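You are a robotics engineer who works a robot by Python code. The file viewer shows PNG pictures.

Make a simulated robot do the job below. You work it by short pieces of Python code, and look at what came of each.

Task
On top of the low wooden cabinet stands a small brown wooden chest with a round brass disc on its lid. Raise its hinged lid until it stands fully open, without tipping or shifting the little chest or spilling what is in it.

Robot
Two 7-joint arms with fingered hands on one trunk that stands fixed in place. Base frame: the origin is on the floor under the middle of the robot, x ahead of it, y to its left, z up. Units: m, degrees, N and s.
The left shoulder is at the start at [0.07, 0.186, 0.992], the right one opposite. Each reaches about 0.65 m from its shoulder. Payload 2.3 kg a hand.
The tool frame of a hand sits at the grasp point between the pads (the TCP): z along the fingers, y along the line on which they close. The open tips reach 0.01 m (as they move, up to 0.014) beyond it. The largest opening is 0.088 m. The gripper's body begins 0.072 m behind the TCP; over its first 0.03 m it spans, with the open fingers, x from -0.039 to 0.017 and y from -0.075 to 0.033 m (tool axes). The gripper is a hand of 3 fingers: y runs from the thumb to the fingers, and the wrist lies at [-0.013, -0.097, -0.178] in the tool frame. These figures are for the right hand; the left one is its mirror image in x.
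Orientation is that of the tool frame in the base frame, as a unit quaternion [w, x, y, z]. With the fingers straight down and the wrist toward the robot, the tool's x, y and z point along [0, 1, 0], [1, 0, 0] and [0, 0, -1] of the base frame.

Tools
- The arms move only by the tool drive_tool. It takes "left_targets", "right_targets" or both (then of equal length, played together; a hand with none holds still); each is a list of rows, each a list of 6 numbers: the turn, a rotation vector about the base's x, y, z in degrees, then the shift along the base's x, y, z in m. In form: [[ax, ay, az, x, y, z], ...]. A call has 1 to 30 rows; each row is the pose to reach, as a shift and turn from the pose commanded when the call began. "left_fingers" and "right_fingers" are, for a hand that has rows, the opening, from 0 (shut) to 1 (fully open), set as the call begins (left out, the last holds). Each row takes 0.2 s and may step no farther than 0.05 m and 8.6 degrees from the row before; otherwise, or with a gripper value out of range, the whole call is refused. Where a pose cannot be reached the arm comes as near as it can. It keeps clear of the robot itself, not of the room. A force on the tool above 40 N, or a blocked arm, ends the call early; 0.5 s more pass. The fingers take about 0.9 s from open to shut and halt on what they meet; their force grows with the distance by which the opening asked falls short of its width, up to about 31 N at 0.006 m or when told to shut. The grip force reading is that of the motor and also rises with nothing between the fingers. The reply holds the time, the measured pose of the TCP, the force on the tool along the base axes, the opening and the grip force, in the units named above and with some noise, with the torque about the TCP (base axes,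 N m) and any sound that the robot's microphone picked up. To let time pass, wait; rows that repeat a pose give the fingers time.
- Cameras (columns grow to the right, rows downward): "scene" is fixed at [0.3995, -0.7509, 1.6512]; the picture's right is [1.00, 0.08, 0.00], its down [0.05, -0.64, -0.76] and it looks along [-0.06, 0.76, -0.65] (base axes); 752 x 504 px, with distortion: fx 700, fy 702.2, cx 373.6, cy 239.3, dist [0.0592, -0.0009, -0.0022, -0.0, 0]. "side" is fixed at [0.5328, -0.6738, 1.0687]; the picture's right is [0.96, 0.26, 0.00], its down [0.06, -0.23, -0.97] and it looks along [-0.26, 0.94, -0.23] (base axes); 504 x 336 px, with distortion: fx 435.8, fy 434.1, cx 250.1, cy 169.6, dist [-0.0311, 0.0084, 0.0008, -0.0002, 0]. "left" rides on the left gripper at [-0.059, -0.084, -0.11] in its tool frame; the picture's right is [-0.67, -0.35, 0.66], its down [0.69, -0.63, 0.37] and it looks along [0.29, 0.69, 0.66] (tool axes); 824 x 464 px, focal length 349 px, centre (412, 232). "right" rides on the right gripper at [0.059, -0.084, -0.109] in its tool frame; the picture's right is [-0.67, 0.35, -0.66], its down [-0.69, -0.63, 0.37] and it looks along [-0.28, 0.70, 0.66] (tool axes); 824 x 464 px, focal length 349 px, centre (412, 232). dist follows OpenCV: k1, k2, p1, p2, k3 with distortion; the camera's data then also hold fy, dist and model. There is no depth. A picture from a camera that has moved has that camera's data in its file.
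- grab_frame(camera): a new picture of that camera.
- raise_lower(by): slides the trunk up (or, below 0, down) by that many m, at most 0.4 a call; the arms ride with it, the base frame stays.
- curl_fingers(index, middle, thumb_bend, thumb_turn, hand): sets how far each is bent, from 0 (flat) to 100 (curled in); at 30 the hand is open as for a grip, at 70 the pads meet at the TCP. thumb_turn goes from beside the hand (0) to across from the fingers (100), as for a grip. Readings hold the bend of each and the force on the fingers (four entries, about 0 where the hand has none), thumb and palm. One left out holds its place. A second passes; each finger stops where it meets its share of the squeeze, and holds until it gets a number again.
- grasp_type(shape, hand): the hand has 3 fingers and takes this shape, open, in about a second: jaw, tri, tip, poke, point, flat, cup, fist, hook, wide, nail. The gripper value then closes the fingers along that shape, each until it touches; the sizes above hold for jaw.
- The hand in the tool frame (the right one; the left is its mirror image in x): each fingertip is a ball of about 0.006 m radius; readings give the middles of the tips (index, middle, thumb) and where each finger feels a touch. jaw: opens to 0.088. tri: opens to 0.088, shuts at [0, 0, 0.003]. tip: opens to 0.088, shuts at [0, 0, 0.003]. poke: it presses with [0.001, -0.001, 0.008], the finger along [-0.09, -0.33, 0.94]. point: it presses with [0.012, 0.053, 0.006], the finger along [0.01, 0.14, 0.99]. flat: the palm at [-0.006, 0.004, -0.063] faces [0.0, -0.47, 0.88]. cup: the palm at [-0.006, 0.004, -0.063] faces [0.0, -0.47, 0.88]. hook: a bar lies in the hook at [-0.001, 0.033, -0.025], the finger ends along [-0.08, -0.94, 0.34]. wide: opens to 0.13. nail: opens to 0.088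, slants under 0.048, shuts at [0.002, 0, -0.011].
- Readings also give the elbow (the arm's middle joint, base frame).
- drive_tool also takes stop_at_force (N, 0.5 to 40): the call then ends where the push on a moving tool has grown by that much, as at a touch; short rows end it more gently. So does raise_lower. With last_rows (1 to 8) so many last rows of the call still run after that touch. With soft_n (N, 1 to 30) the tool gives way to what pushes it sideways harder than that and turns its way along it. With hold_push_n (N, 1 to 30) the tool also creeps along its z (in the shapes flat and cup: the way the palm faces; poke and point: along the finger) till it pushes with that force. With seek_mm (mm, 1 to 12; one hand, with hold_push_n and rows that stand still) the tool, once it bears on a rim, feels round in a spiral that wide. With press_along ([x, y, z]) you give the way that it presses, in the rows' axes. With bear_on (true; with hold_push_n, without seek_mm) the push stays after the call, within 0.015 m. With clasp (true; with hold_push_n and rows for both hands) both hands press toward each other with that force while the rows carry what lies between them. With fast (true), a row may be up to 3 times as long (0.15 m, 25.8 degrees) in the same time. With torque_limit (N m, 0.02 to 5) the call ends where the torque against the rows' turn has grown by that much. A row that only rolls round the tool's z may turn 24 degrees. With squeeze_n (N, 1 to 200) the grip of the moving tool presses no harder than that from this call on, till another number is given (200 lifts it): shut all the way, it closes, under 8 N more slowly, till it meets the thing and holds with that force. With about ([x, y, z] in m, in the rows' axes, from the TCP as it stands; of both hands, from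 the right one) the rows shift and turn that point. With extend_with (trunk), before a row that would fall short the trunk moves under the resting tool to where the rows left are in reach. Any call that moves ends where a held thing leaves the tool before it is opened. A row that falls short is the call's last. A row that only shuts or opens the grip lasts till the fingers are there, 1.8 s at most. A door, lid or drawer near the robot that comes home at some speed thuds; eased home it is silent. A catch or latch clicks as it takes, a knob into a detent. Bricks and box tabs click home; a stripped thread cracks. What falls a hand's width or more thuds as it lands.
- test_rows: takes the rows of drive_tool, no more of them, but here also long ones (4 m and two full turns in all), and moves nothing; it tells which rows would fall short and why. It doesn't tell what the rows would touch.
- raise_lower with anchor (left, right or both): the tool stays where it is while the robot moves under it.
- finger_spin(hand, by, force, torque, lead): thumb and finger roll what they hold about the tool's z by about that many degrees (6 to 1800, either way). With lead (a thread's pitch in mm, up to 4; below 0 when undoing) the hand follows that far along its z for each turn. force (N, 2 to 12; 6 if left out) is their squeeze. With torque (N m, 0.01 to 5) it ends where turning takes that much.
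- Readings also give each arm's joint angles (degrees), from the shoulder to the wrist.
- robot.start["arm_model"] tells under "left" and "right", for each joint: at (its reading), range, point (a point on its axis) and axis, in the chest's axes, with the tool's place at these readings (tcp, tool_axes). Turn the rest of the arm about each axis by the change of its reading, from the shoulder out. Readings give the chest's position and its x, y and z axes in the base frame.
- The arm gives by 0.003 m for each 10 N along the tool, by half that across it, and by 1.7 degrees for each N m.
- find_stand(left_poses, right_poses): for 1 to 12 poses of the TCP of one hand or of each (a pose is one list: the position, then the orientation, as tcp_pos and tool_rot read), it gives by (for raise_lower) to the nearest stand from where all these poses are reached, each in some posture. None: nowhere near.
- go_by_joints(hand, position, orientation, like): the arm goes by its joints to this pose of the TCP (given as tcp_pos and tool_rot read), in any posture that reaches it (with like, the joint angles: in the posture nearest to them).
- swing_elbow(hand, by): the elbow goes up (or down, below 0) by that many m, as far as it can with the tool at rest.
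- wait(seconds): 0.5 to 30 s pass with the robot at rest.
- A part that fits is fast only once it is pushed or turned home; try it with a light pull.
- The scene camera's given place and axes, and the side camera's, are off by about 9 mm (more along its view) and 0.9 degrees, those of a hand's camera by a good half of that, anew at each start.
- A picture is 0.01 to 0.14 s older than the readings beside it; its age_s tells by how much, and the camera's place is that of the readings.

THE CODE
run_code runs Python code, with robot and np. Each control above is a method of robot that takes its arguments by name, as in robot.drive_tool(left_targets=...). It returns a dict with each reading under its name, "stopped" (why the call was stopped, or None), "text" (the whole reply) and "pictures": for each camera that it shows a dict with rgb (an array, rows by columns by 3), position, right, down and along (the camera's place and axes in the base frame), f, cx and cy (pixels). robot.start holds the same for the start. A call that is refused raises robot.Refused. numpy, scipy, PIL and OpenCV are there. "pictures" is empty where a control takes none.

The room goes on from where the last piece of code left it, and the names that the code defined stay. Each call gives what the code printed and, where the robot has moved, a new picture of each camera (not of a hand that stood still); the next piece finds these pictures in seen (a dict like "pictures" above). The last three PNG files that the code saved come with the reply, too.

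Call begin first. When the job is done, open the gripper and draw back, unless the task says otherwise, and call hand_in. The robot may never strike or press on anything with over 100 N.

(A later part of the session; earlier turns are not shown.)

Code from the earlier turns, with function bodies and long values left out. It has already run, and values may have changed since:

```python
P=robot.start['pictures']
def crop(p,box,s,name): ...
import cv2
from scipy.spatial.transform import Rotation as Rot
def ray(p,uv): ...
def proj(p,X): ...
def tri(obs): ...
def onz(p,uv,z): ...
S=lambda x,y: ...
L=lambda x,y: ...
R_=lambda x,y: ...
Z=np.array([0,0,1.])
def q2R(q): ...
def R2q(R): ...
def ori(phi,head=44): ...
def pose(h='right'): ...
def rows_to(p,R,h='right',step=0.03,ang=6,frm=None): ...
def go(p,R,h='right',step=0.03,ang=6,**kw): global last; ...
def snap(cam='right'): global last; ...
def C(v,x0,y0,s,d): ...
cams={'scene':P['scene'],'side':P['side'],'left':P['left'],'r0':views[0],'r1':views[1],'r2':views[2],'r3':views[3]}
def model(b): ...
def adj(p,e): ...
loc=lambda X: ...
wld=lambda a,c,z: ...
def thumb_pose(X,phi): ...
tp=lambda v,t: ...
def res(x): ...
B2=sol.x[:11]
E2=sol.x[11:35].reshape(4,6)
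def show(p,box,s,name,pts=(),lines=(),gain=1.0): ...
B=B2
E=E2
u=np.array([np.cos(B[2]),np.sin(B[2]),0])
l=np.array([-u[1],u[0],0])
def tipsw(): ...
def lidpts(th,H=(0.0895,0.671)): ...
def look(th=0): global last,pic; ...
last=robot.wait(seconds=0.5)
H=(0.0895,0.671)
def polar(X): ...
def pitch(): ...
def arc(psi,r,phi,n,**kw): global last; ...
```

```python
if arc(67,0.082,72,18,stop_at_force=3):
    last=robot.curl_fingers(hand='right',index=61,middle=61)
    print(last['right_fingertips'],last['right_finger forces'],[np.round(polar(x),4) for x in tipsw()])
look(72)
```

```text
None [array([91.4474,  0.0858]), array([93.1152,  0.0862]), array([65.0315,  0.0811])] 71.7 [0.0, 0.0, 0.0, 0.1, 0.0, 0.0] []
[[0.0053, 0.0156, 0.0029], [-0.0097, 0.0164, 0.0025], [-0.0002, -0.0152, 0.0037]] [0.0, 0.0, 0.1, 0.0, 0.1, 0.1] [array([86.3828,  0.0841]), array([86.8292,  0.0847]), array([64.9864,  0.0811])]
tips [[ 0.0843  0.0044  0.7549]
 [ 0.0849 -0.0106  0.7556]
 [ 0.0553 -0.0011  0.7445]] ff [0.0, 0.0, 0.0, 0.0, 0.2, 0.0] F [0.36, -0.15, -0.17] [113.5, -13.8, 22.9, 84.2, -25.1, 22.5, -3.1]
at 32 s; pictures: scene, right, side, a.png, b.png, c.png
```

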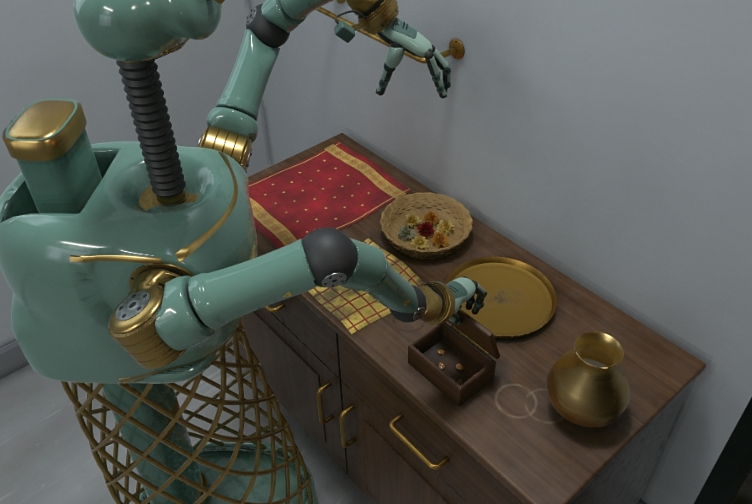

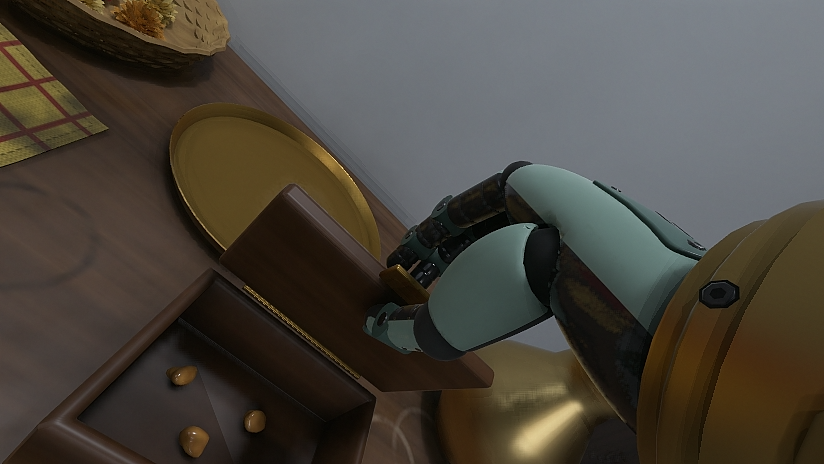

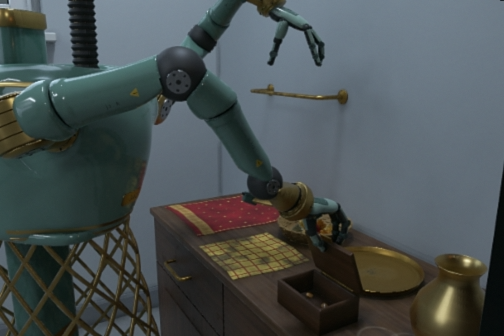

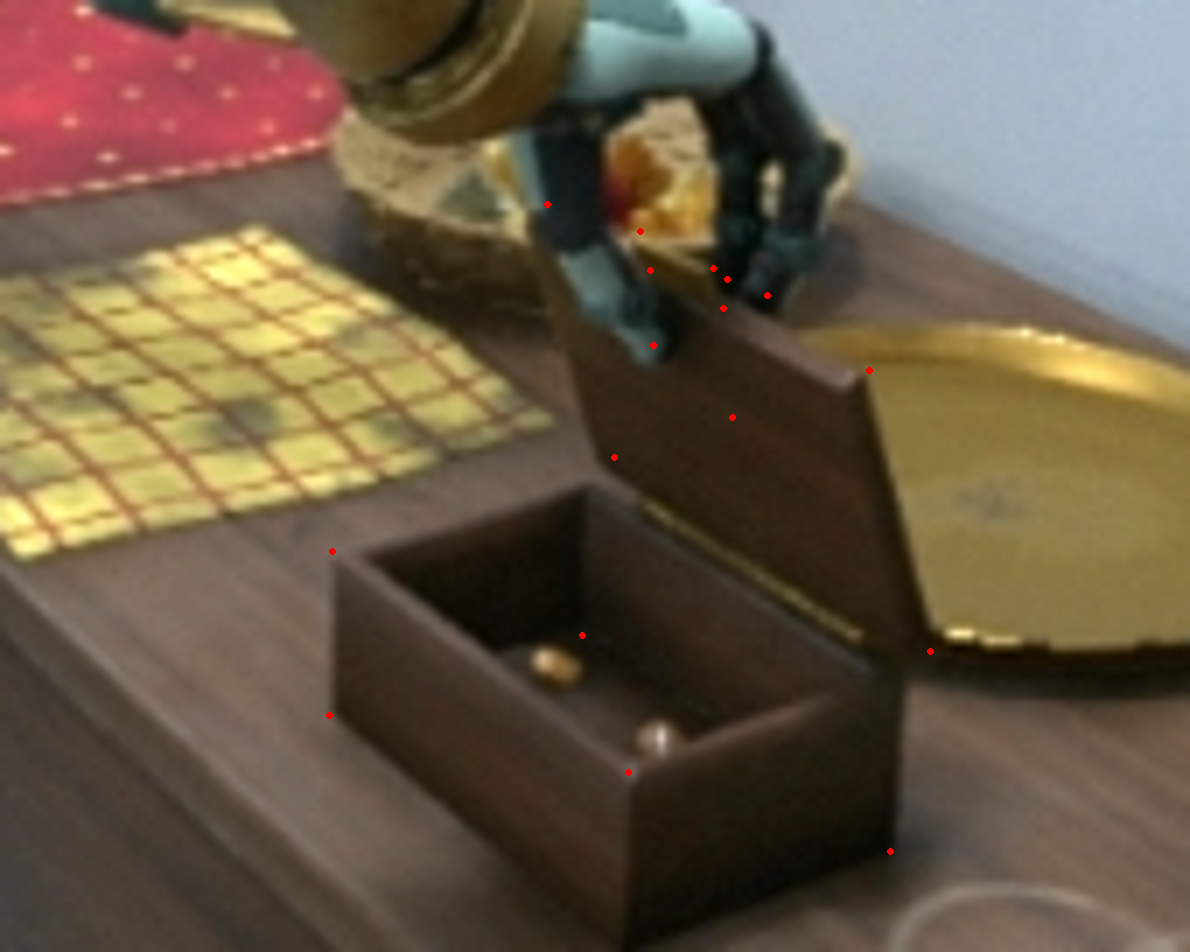

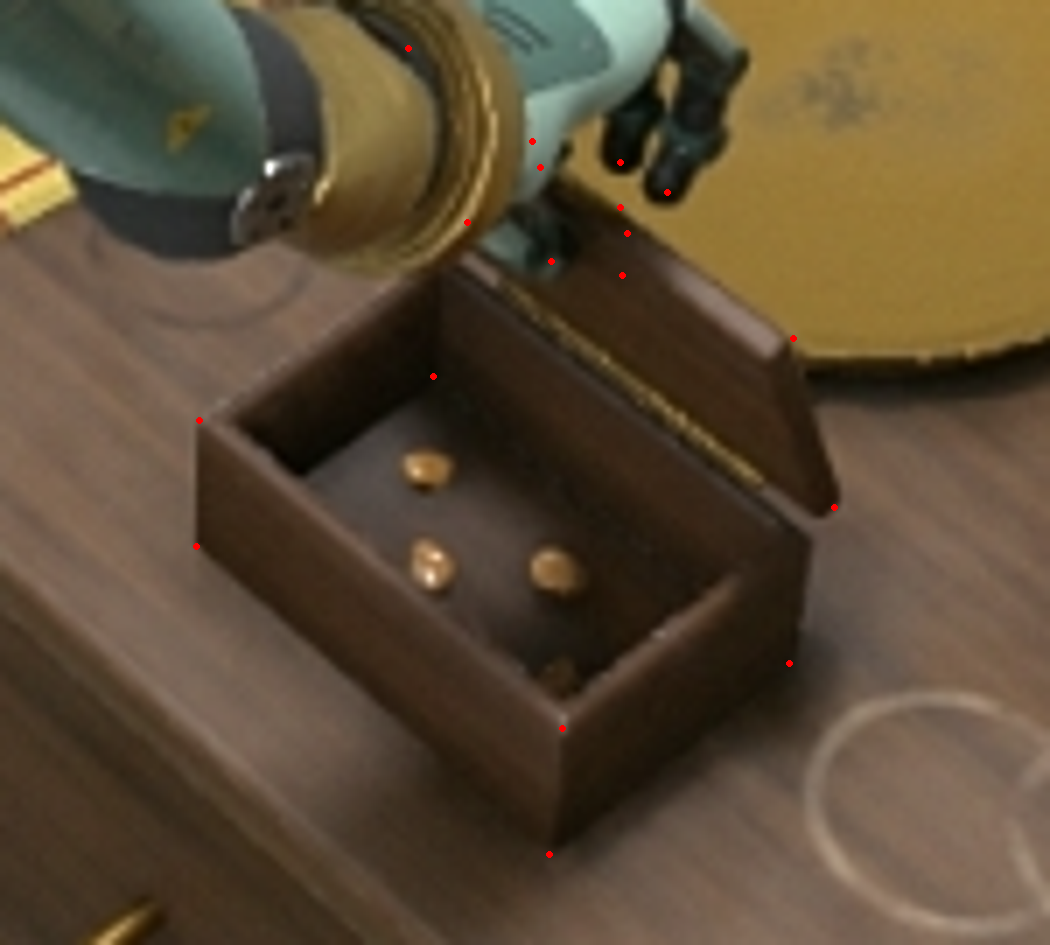

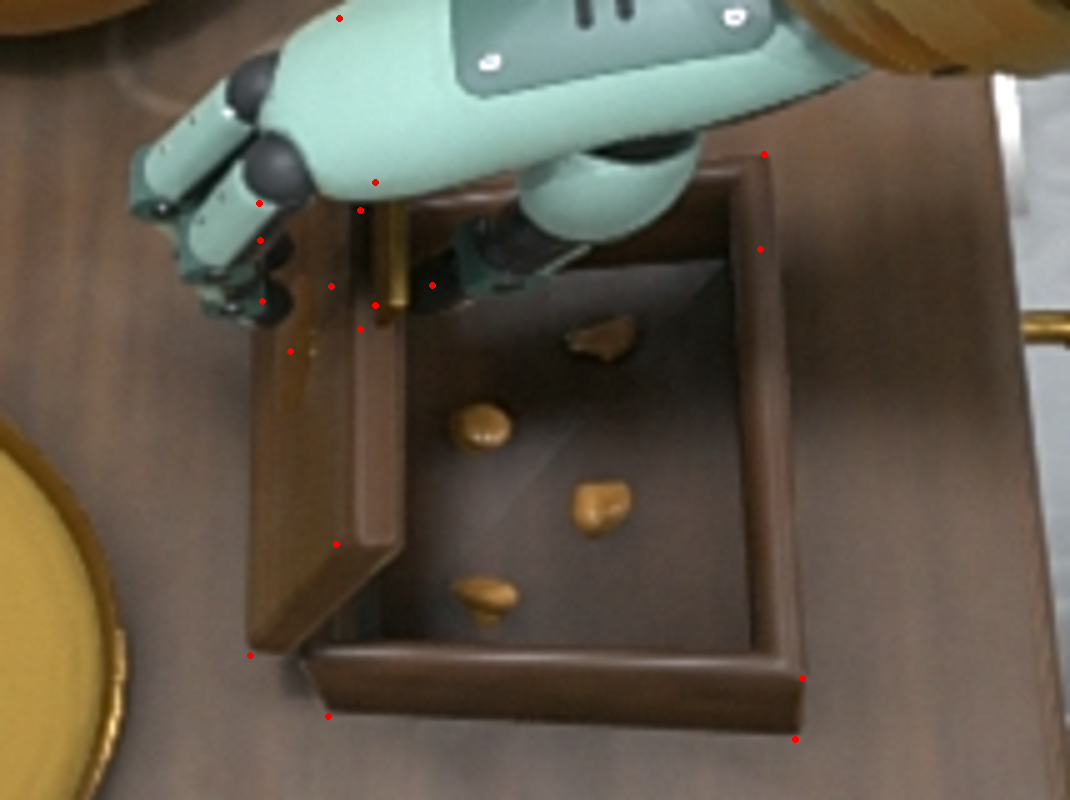

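```python
arc(85,0.079,81,20,stop_at_force=2.5)
look(91)
```

```text
None [array([106.1643,   0.0861]), array([106.5279,   0.0868]), array([85.3001,  0.0775])] 81.2 [0.1, 0.0, 0.1, 0.0, 0.0, 0.0] []
tips [[ 0.1133  0.0064  0.7536]
 [ 0.114  -0.0086  0.7541]
 [ 0.0829  0.0009  0.7481]] ff [0.0, 0.0, 0.1, 0.0, 0.0, 0.0] F [0.19, -0.1, 0.03] [107.4, -16.2, 29.1, 62.3, -28.5, -4.3, -2.2]
at 37 s; pictures: scene, right, side, a.png, b.png, c.png
```

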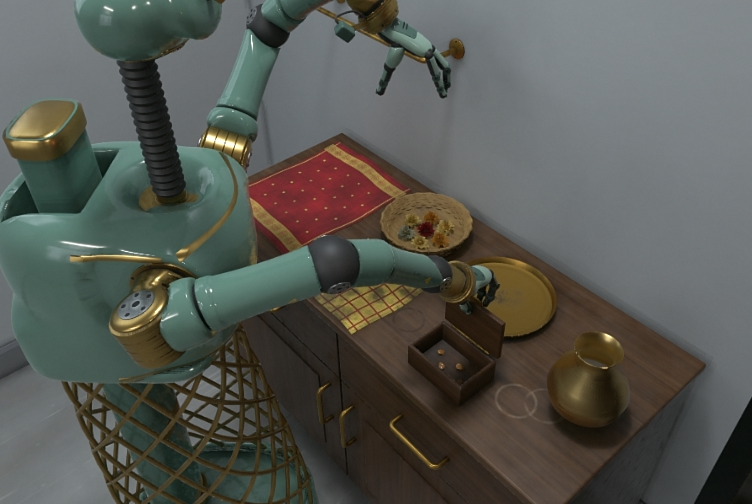

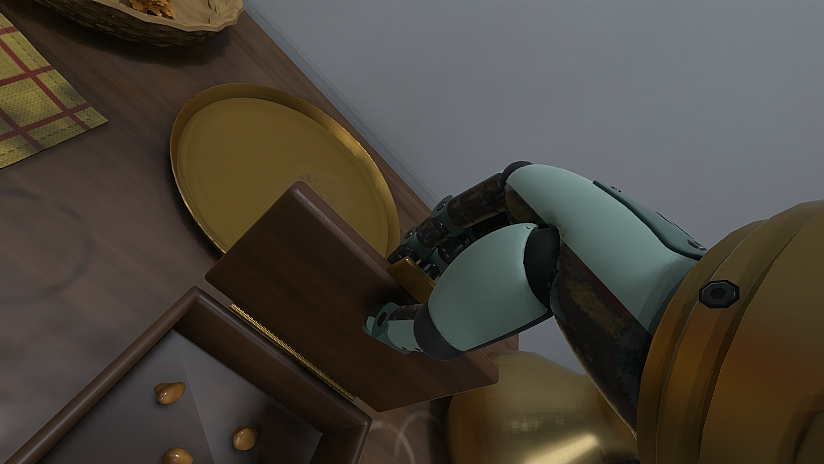

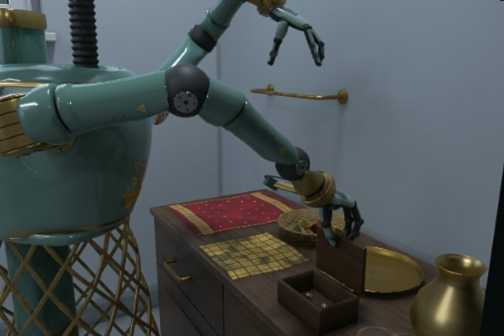

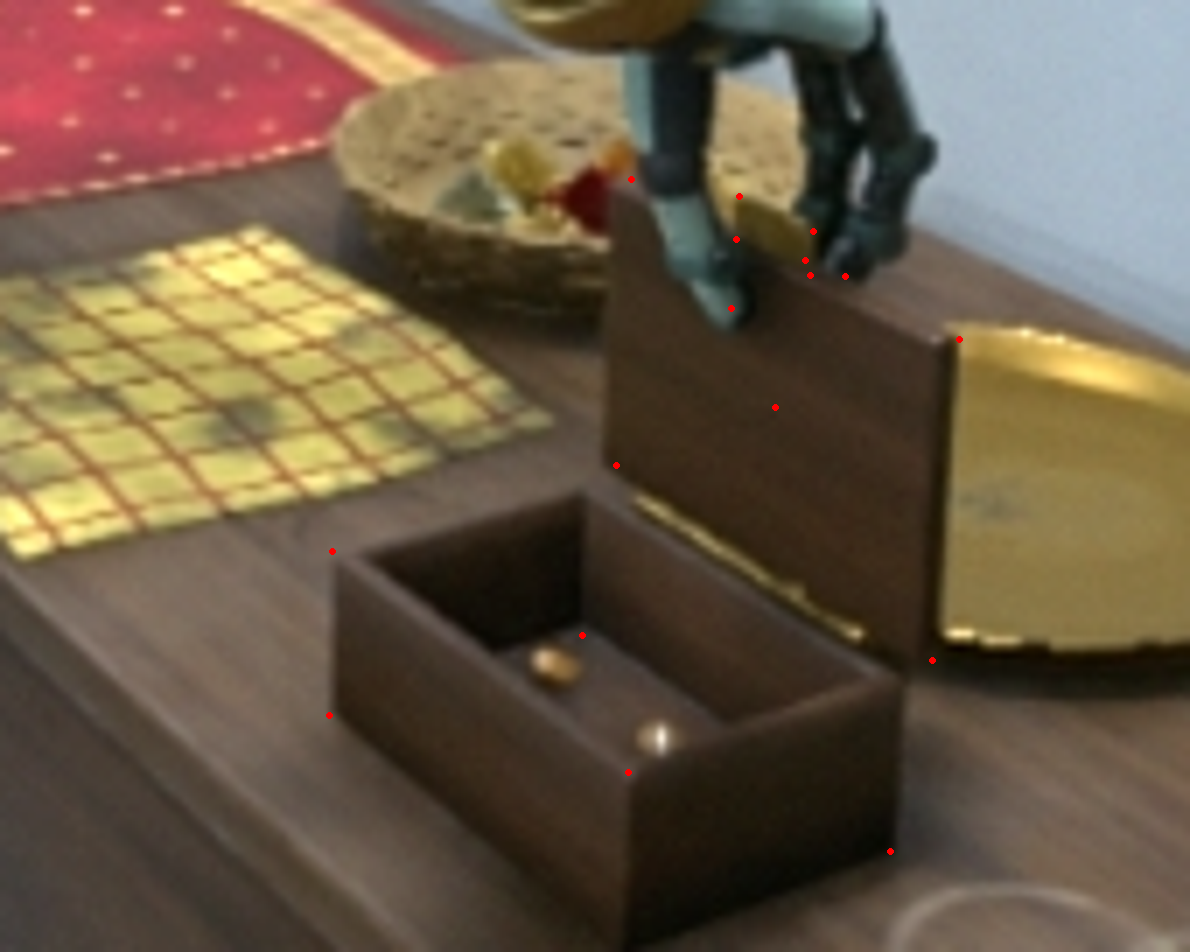

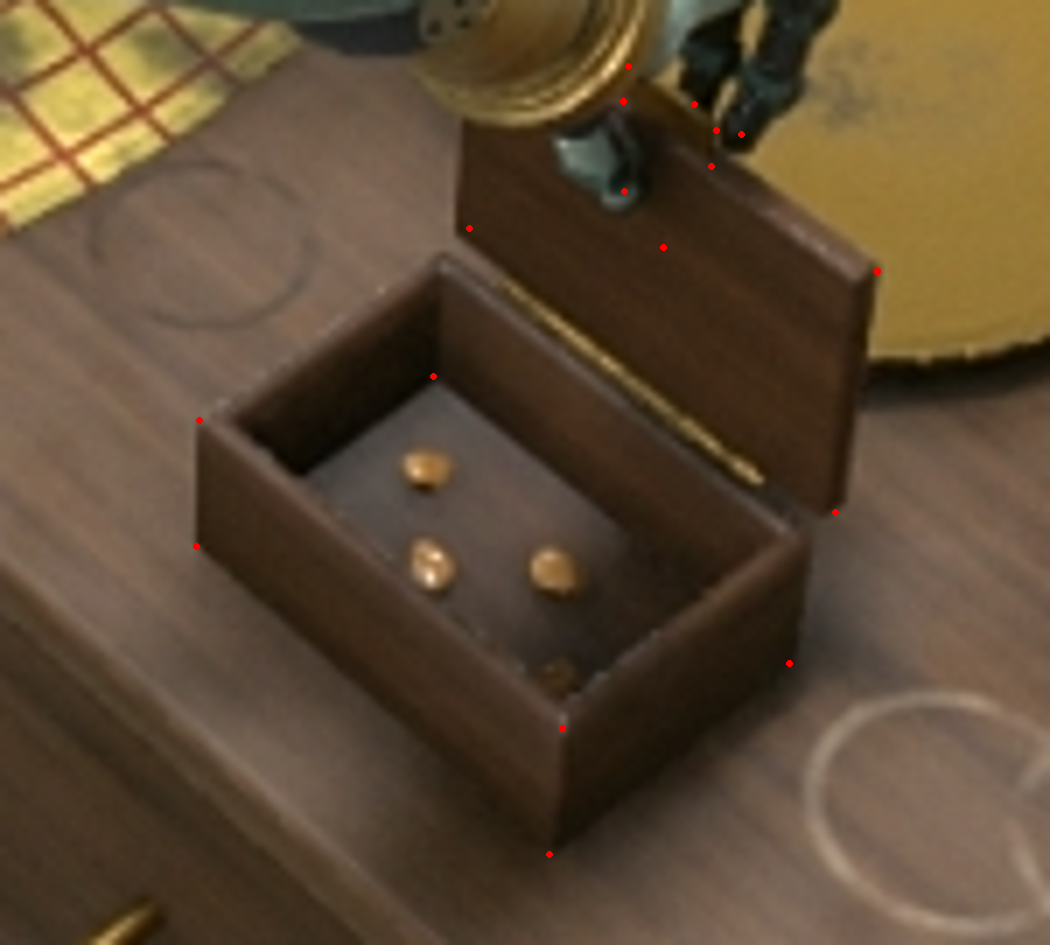

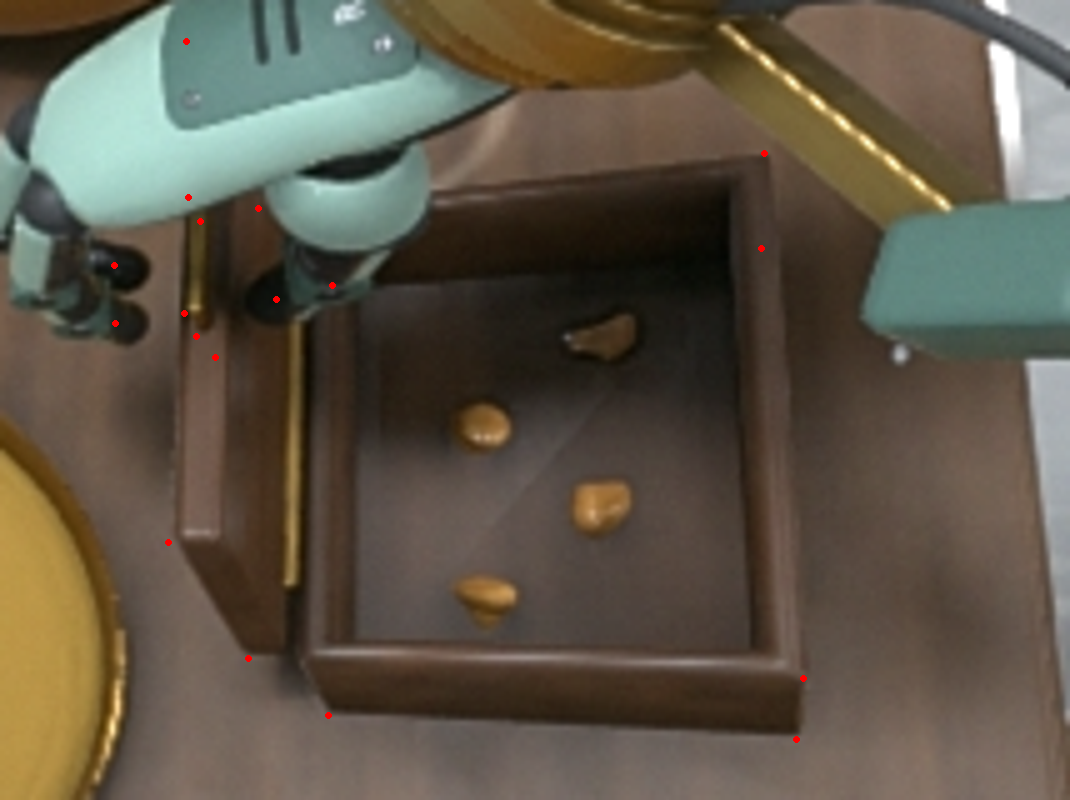

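```python
ref={c:pic[c]['rgb'].copy() for c in pic}
def gray(a): return cv2.cvtColor(a,cv2.COLOR_RGB2GRAY).astype(np.float32)
def shift(a,b,box):
    x0,y0,x1,y1=box;A=gray(a)[y0:y1,x0:x1];W=np.array([[1,0,x0],[0,1,y0]],np.float32)
    try:
        cc,W=cv2.findTransformECC(A,gray(b),W,cv2.MOTION_TRANSLATION,(3,100,1e-5),None,3);return np.round(W[:,2]-[x0,y0],2)
    except Exception as e: return None
def lidedge(img):
    # right edge of lid against the tray in the side picture
    out=[]
    for y in (262,270,278):
        r=gray(img)[y-1:y+2,352:400].mean(0);g=np.diff(r);i=np.argmax(g);w=np.clip(g[max(i-1,0):i+2],0,None)
        out.append(352.5+(np.arange(max(i-1,0),i+2)[:len(w)]*w).sum()/w.sum())
    return np.array(out)
def lidang(img):
    e=lidedge(img);sc=adj(cams['side'],E[1]);best=[]
    for th in np.arange(80,135,0.25):
        m=lidpts(th);a,b=proj(sc,np.array([m['FR'],m['BR']]));x=a[0]+(np.array([262,270,278])-a[1])*(b[0]-a[0])/(b[1]-a[1])
        best.append((np.sum((x-e)**2),th))
    return min(best)[1],e
def check():
    s=robot.grab_frame(camera='side')['pictures']['side']['rgb'];c=robot.grab_frame(camera='scene')['pictures']['scene']['rgb']
    a=lidang(s);d=shift(ref['side'],s,(272,275,330,334));d2=shift(ref['scene'],c,(404,345,470,410))
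    print('  lid',a,'body',d,d2);return a[0],d
check()
for psi,r in[(89,0.078),(93,0.077)]:
    ok=arc(psi,r,81,5,stop_at_force=2.5);last=robot.wait(seconds=1);a,d=check()
    if not ok or np.abs(d).max()>0.4:break
look(a)
```

```text
lid (np.float64(91.75), array([365.4662, 365.0032, 364.5127])) body [0.01 0.02] [0.02 0.01]
None [array([109.1386,   0.0854]), array([109.4952,   0.0861]), array([88.2171,  0.0753])] 81.4 [0.0, 0.0, 0.0, 0.1, 0.0, 0.1] []
  lid (np.float64(100.5), array([369.2823, 367.9258, 366.4518])) body [0.   0.02] [0.02 0.02]
None [array([113.1961,   0.0862]), array([113.4762,   0.087 ]), array([92.8234,  0.0738])] 81.1 [0.0, 0.0, 0.1, 0.0, 0.0, 0.0] []
  lid (np.float64(102.5), array([370.141 , 368.5807, 367.1061])) body [-0.01  0.01] [ 0.01 -0.03]
tips [[ 0.1237  0.0063  0.7506]
 [ 0.1244 -0.0087  0.7512]
 [ 0.0933  0.0008  0.7451]] ff [0.0, 0.0, 0.1, 0.1, 0.0, 0.1] F [-0.44, -0.21, -0.08] [104.3, -17.2, 30.1, 56.3, -29.0, -7.1, -3.4]
at 43 s; pictures: scene, right, side, a.png, b.png, c.png
```

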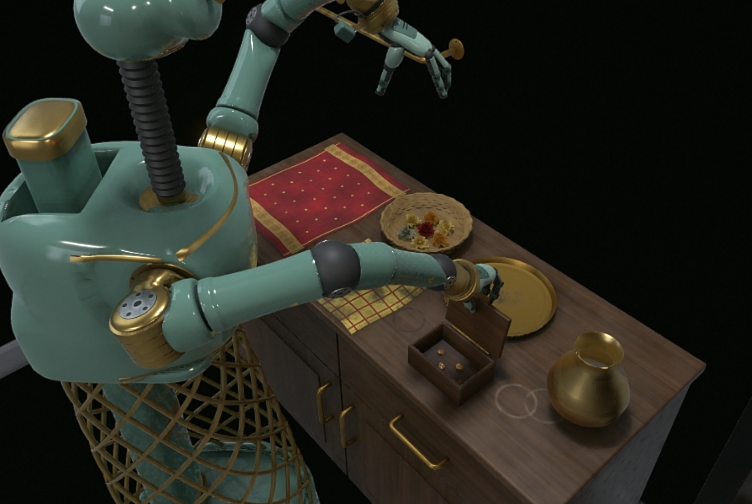

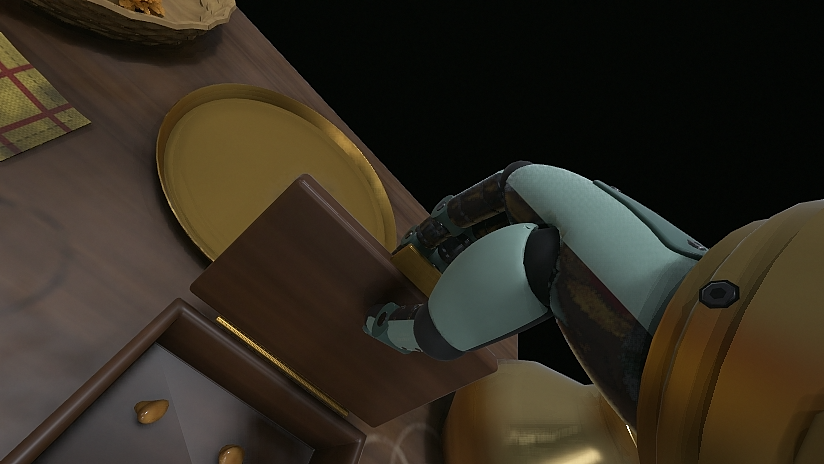

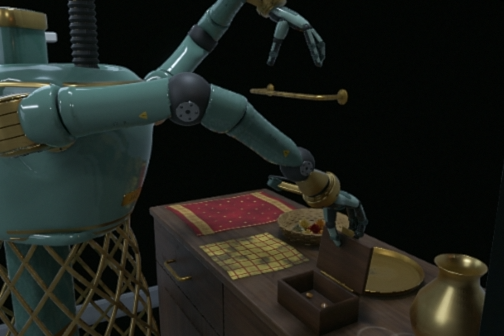

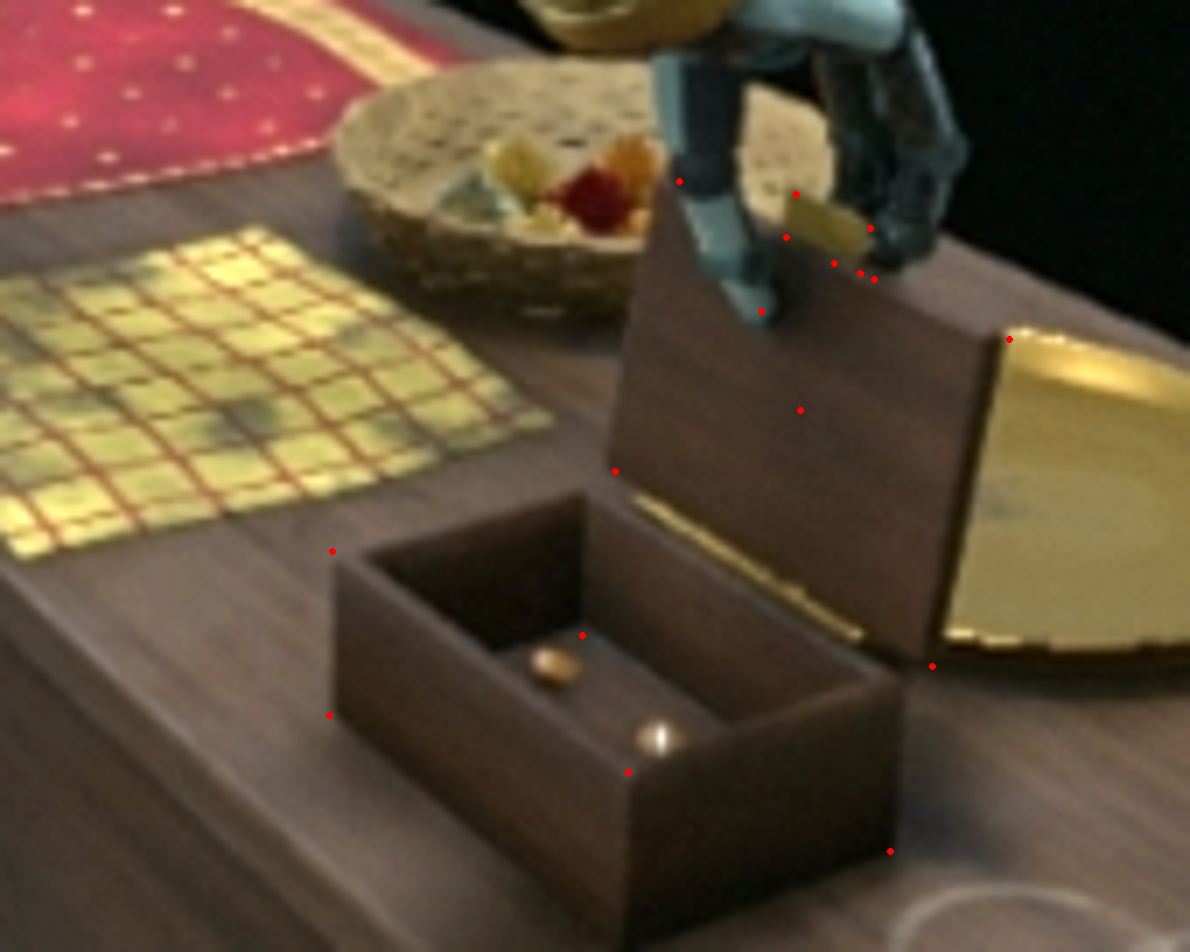

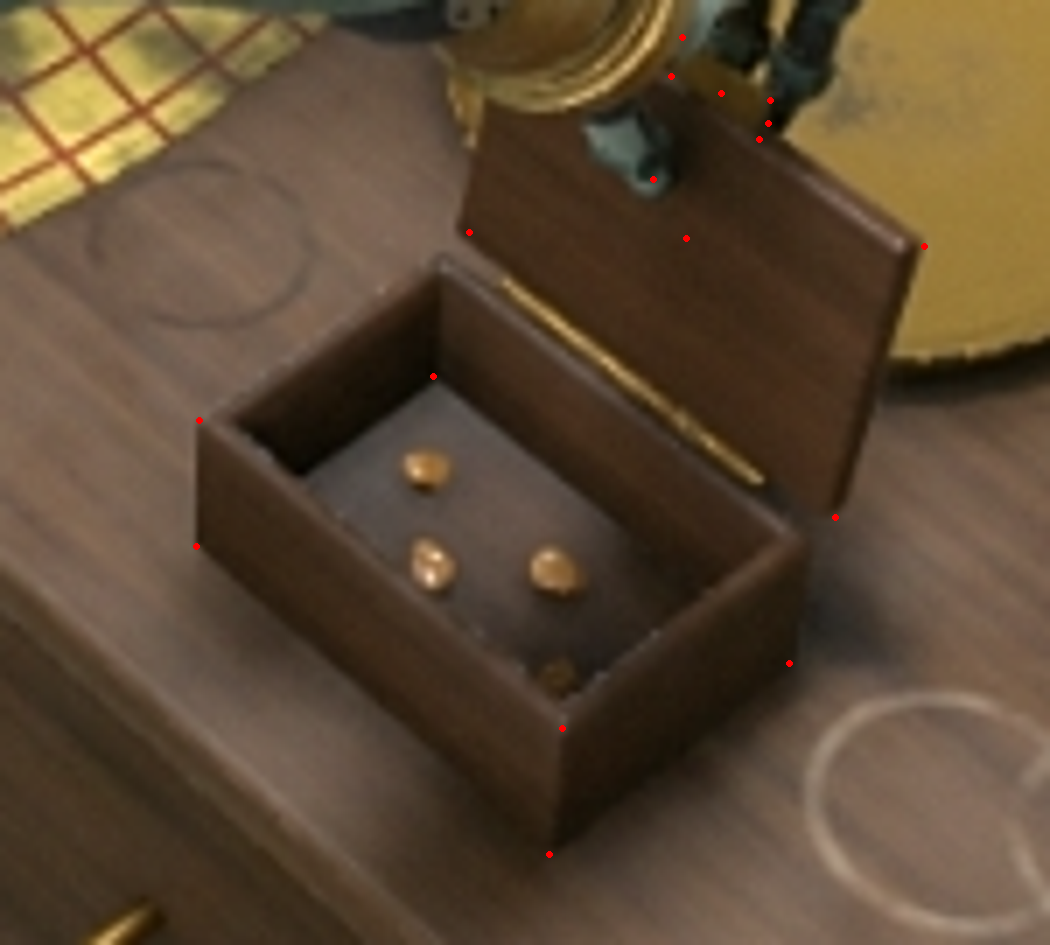

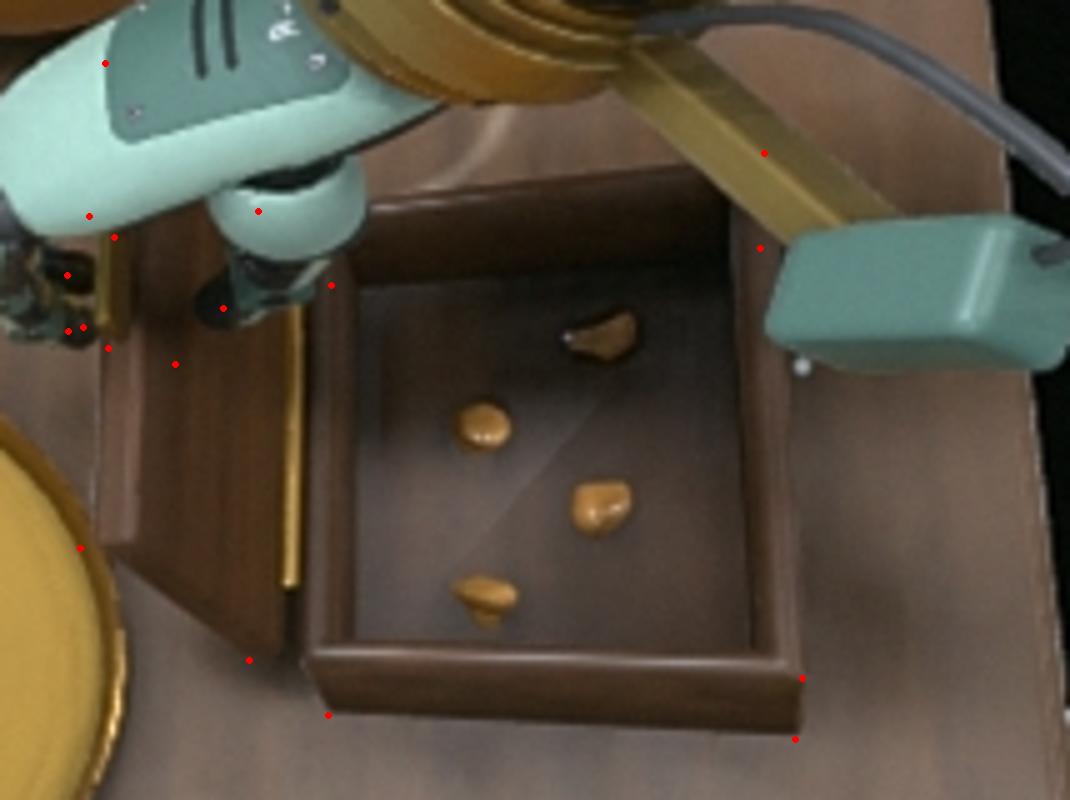

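```python
for b in (58,55,51,46):
    last=robot.curl_fingers(hand='right',index=b,middle=b-1)
    last=robot.wait(seconds=1)
    print(b,[np.round(polar(x),4) for x in tipsw()],last['right_finger forces'],[ (k,last[k]) for k in last if 'sound' in k or 'touch' in k])
    a,d=check()
look(a)
```

```text
58 [array([113.7903,   0.091 ]), array([115.1451,   0.0912]), array([92.547 ,  0.0774])] [0.0, 0.0, 0.0, 0.1, 0.0, 0.0] []
  lid (np.float64(102.5), array([370.1943, 368.5886, 367.0636])) body [-0.03  0.01] [ 0.01 -0.04]
55 [array([115.2718,   0.0916]), array([116.0742,   0.0934]), array([91.2235,  0.0782])] [0.0, 0.0, 0.0, 0.0, 0.0, 0.0] []
  lid (np.float64(102.5), array([370.1603, 368.5823, 367.0583])) body [-0.02  0.02] [ 0.02 -0.02]
51 [array([117.3571,   0.0946]), array([118.7835,   0.095 ]), array([91.2235,  0.0782])] [0.1, 0.0, 0.0, 0.1, 0.0, 0.0] []
  lid (np.float64(102.5), array([370.1335, 368.5506, 367.0939])) body [-0.02  0.01] [ 0.02 -0.03]
46 [array([120.    ,   0.0974]), array([120.1934,   0.0982]), array([91.2235,  0.0782])] [0.0, 0.1, 0.1, 0.1, 0.0, 0.0] []
  lid (np.float64(102.5), array([370.1624, 368.5449, 367.0337])) body [-0.02  0.02] [ 0.01 -0.02]
tips [[ 0.1382  0.0064  0.7553]
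 [ 0.1389 -0.0073  0.7559]
 [ 0.0912  0.0011  0.7492]] ff [0.1, 0.0, 0.0, 0.0, 0.0, 0.0] F [-0.17, -0.05, 0.15] [104.7, -17.2, 29.9, 56.9, -28.9, -6.8, -3.1]
at 51 s; pictures: scene, right, side, a.png, b.png, c.png
```

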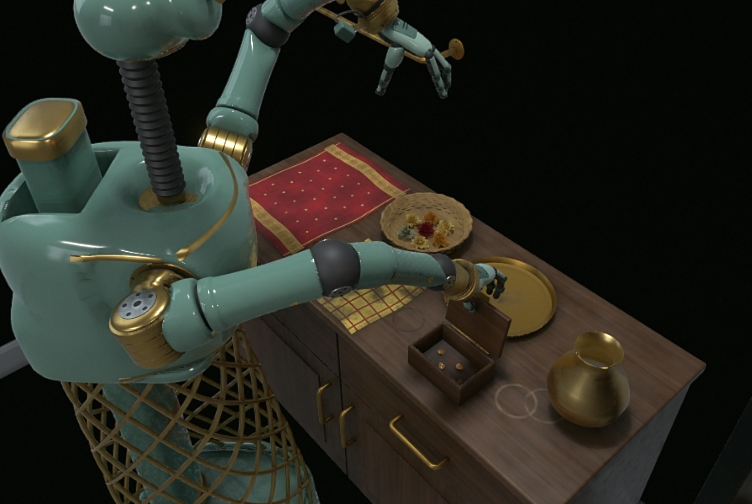

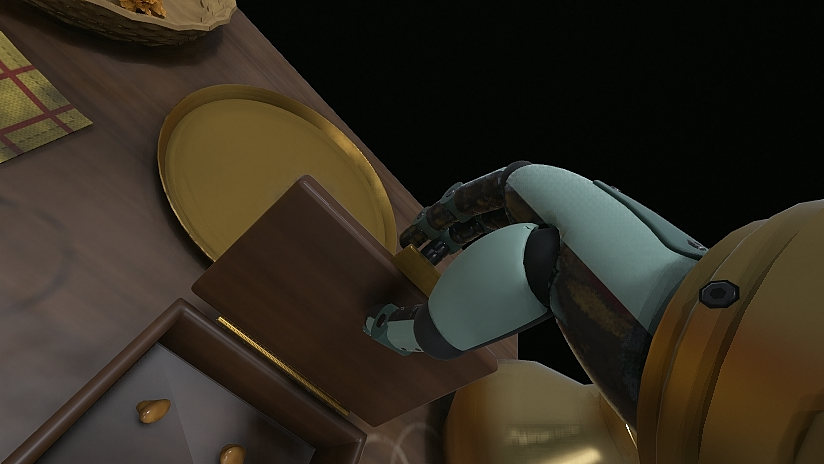

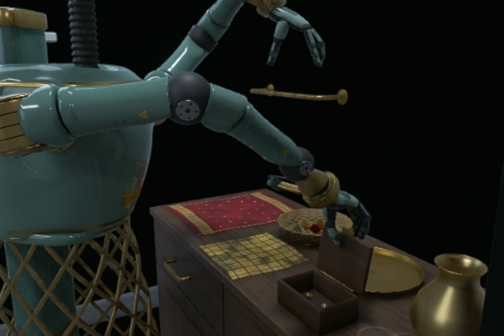

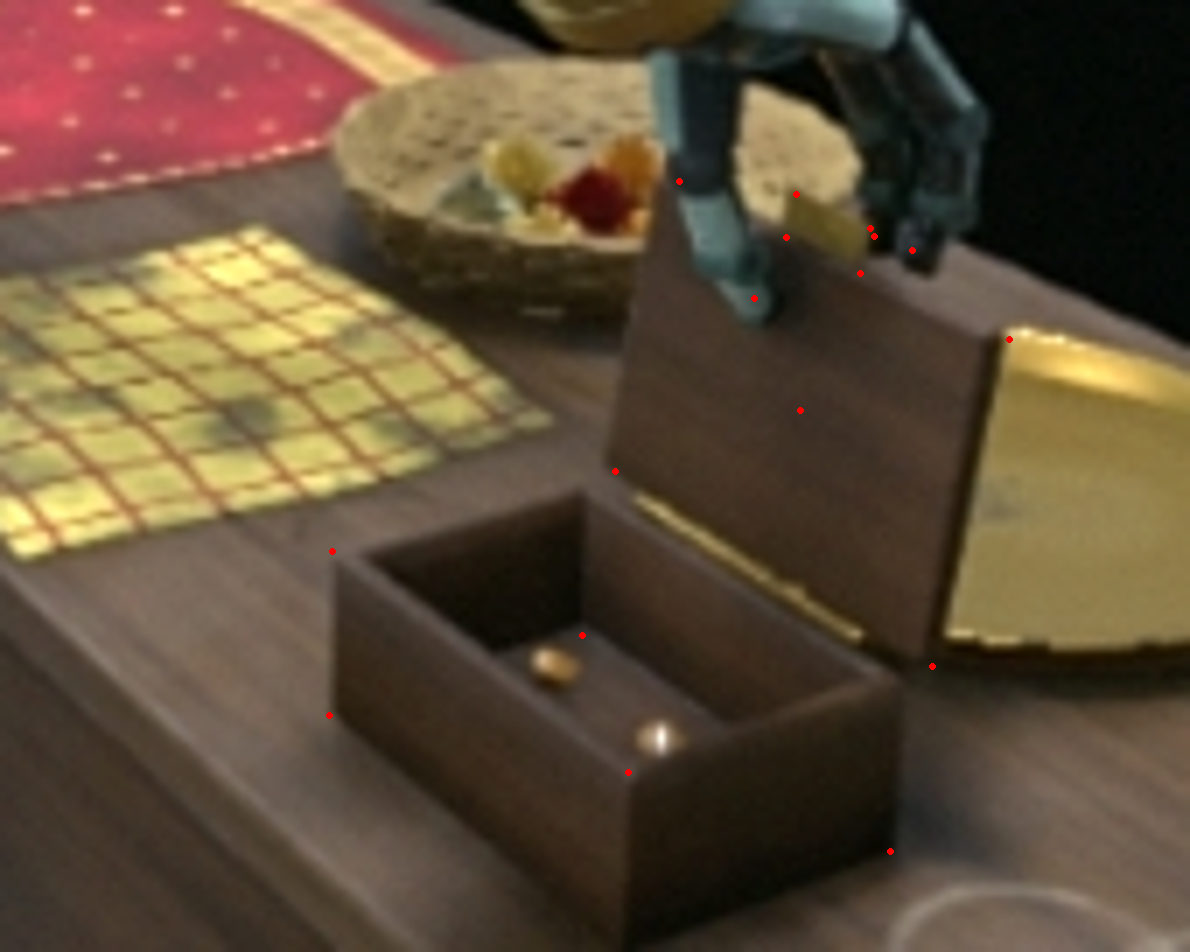

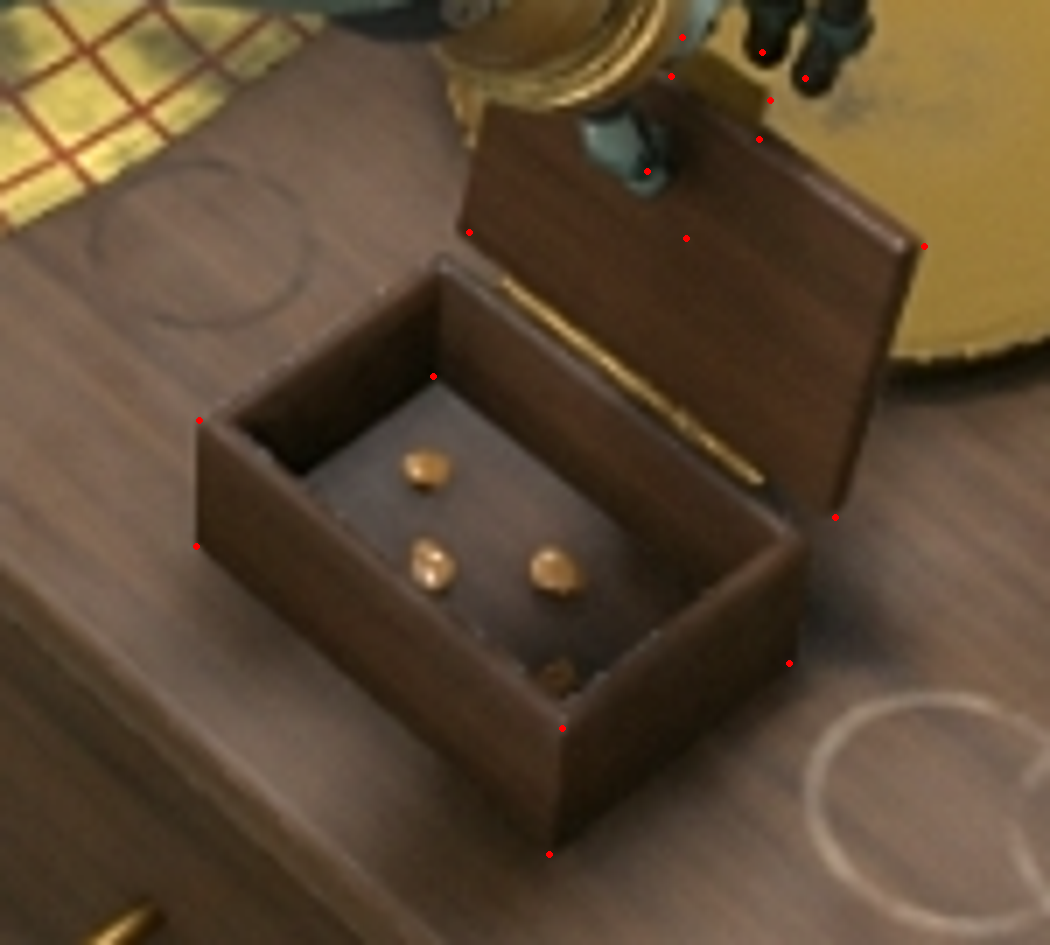

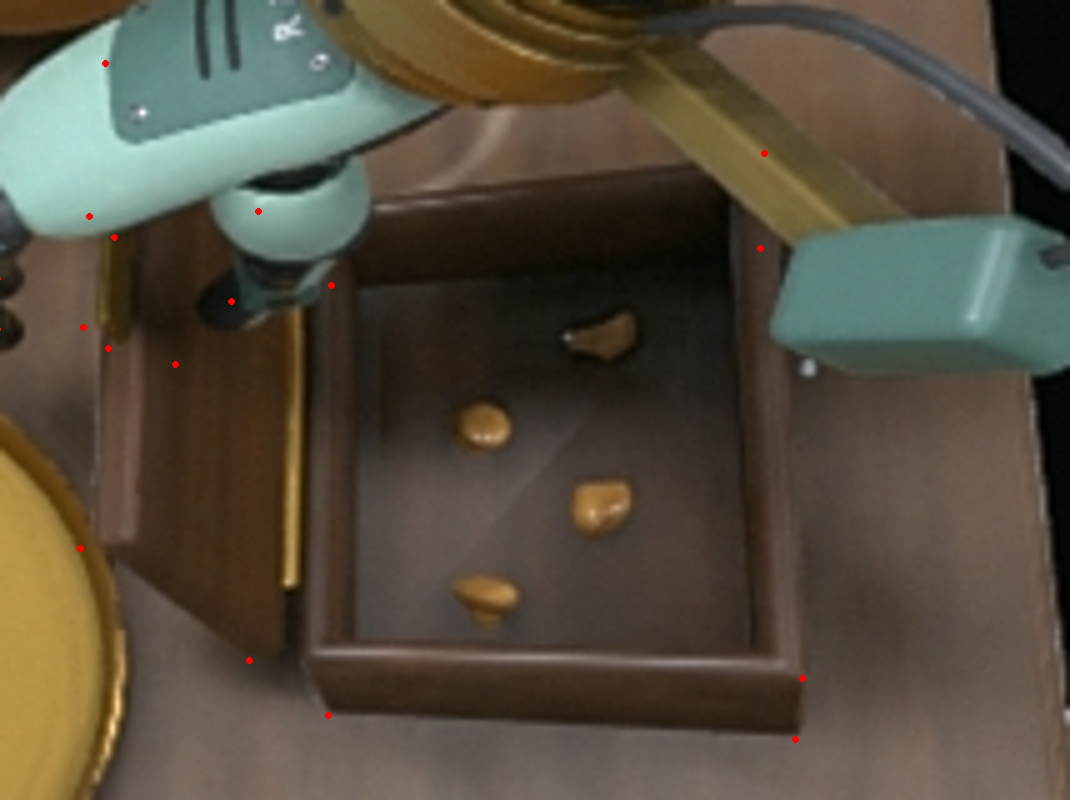

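```python
p,R=pose()
go(p+0.07*Z-0.004*u,R,step=0.008,stop_at_force=3)
check()
p,R=pose()
go([0.42,-0.10,0.90],ori(80,20),step=0.02,ang=4,right_fingers=1.0)
last=robot.wait(seconds=3)
a,d=check()
look(a)
print('body vs start',shift(P['scene']['rgb'],pic['scene']['rgb'],(425,385,475,410)),shift(P['side']['rgb'],pic['side']['rgb'],(272,298,318,334)))
```

```text
None [0.5027 0.1057 0.8219] [-0.5, -0.2, 0.8] [117.3, -13.7, 34.8, 63.3, -27.0, -13.3, -2.8] [0.2716, -0.1185, 1.0747]
  lid (np.float64(102.5), array([370.1667, 368.5823, 367.0671])) body [ 0.05 -0.  ] [0.24 0.12]
None [ 0.4187 -0.0992  0.9014] [0.2, 0.2, -0.6] [164.6, 5.8, 11.3, 126.0, -19.3, 7.0, 6.0] [0.1527, -0.2052, 1.2025]
  lid (np.float64(102.5), array([370.1541, 368.5812, 367.0767])) body [ 0.16 -0.14] [ 0.31 -0.24]
tips [[-0.054  -0.1024  0.9087]
 [-0.0601 -0.1159  0.9074]
 [-0.1454 -0.0656  0.8907]] ff [0.0, 0.1, 0.0, 0.1, 0.0, 0.0] F [-0.13, -0.36, 0.21] [164.6, 5.7, 11.3, 126.0, -19.3, 7.0, 6.0]
body vs start [ 1.02 -0.23] [ 0.23 -0.49]
at 61 s; pictures: scene, right, side, a.png, b.png, c.png
```

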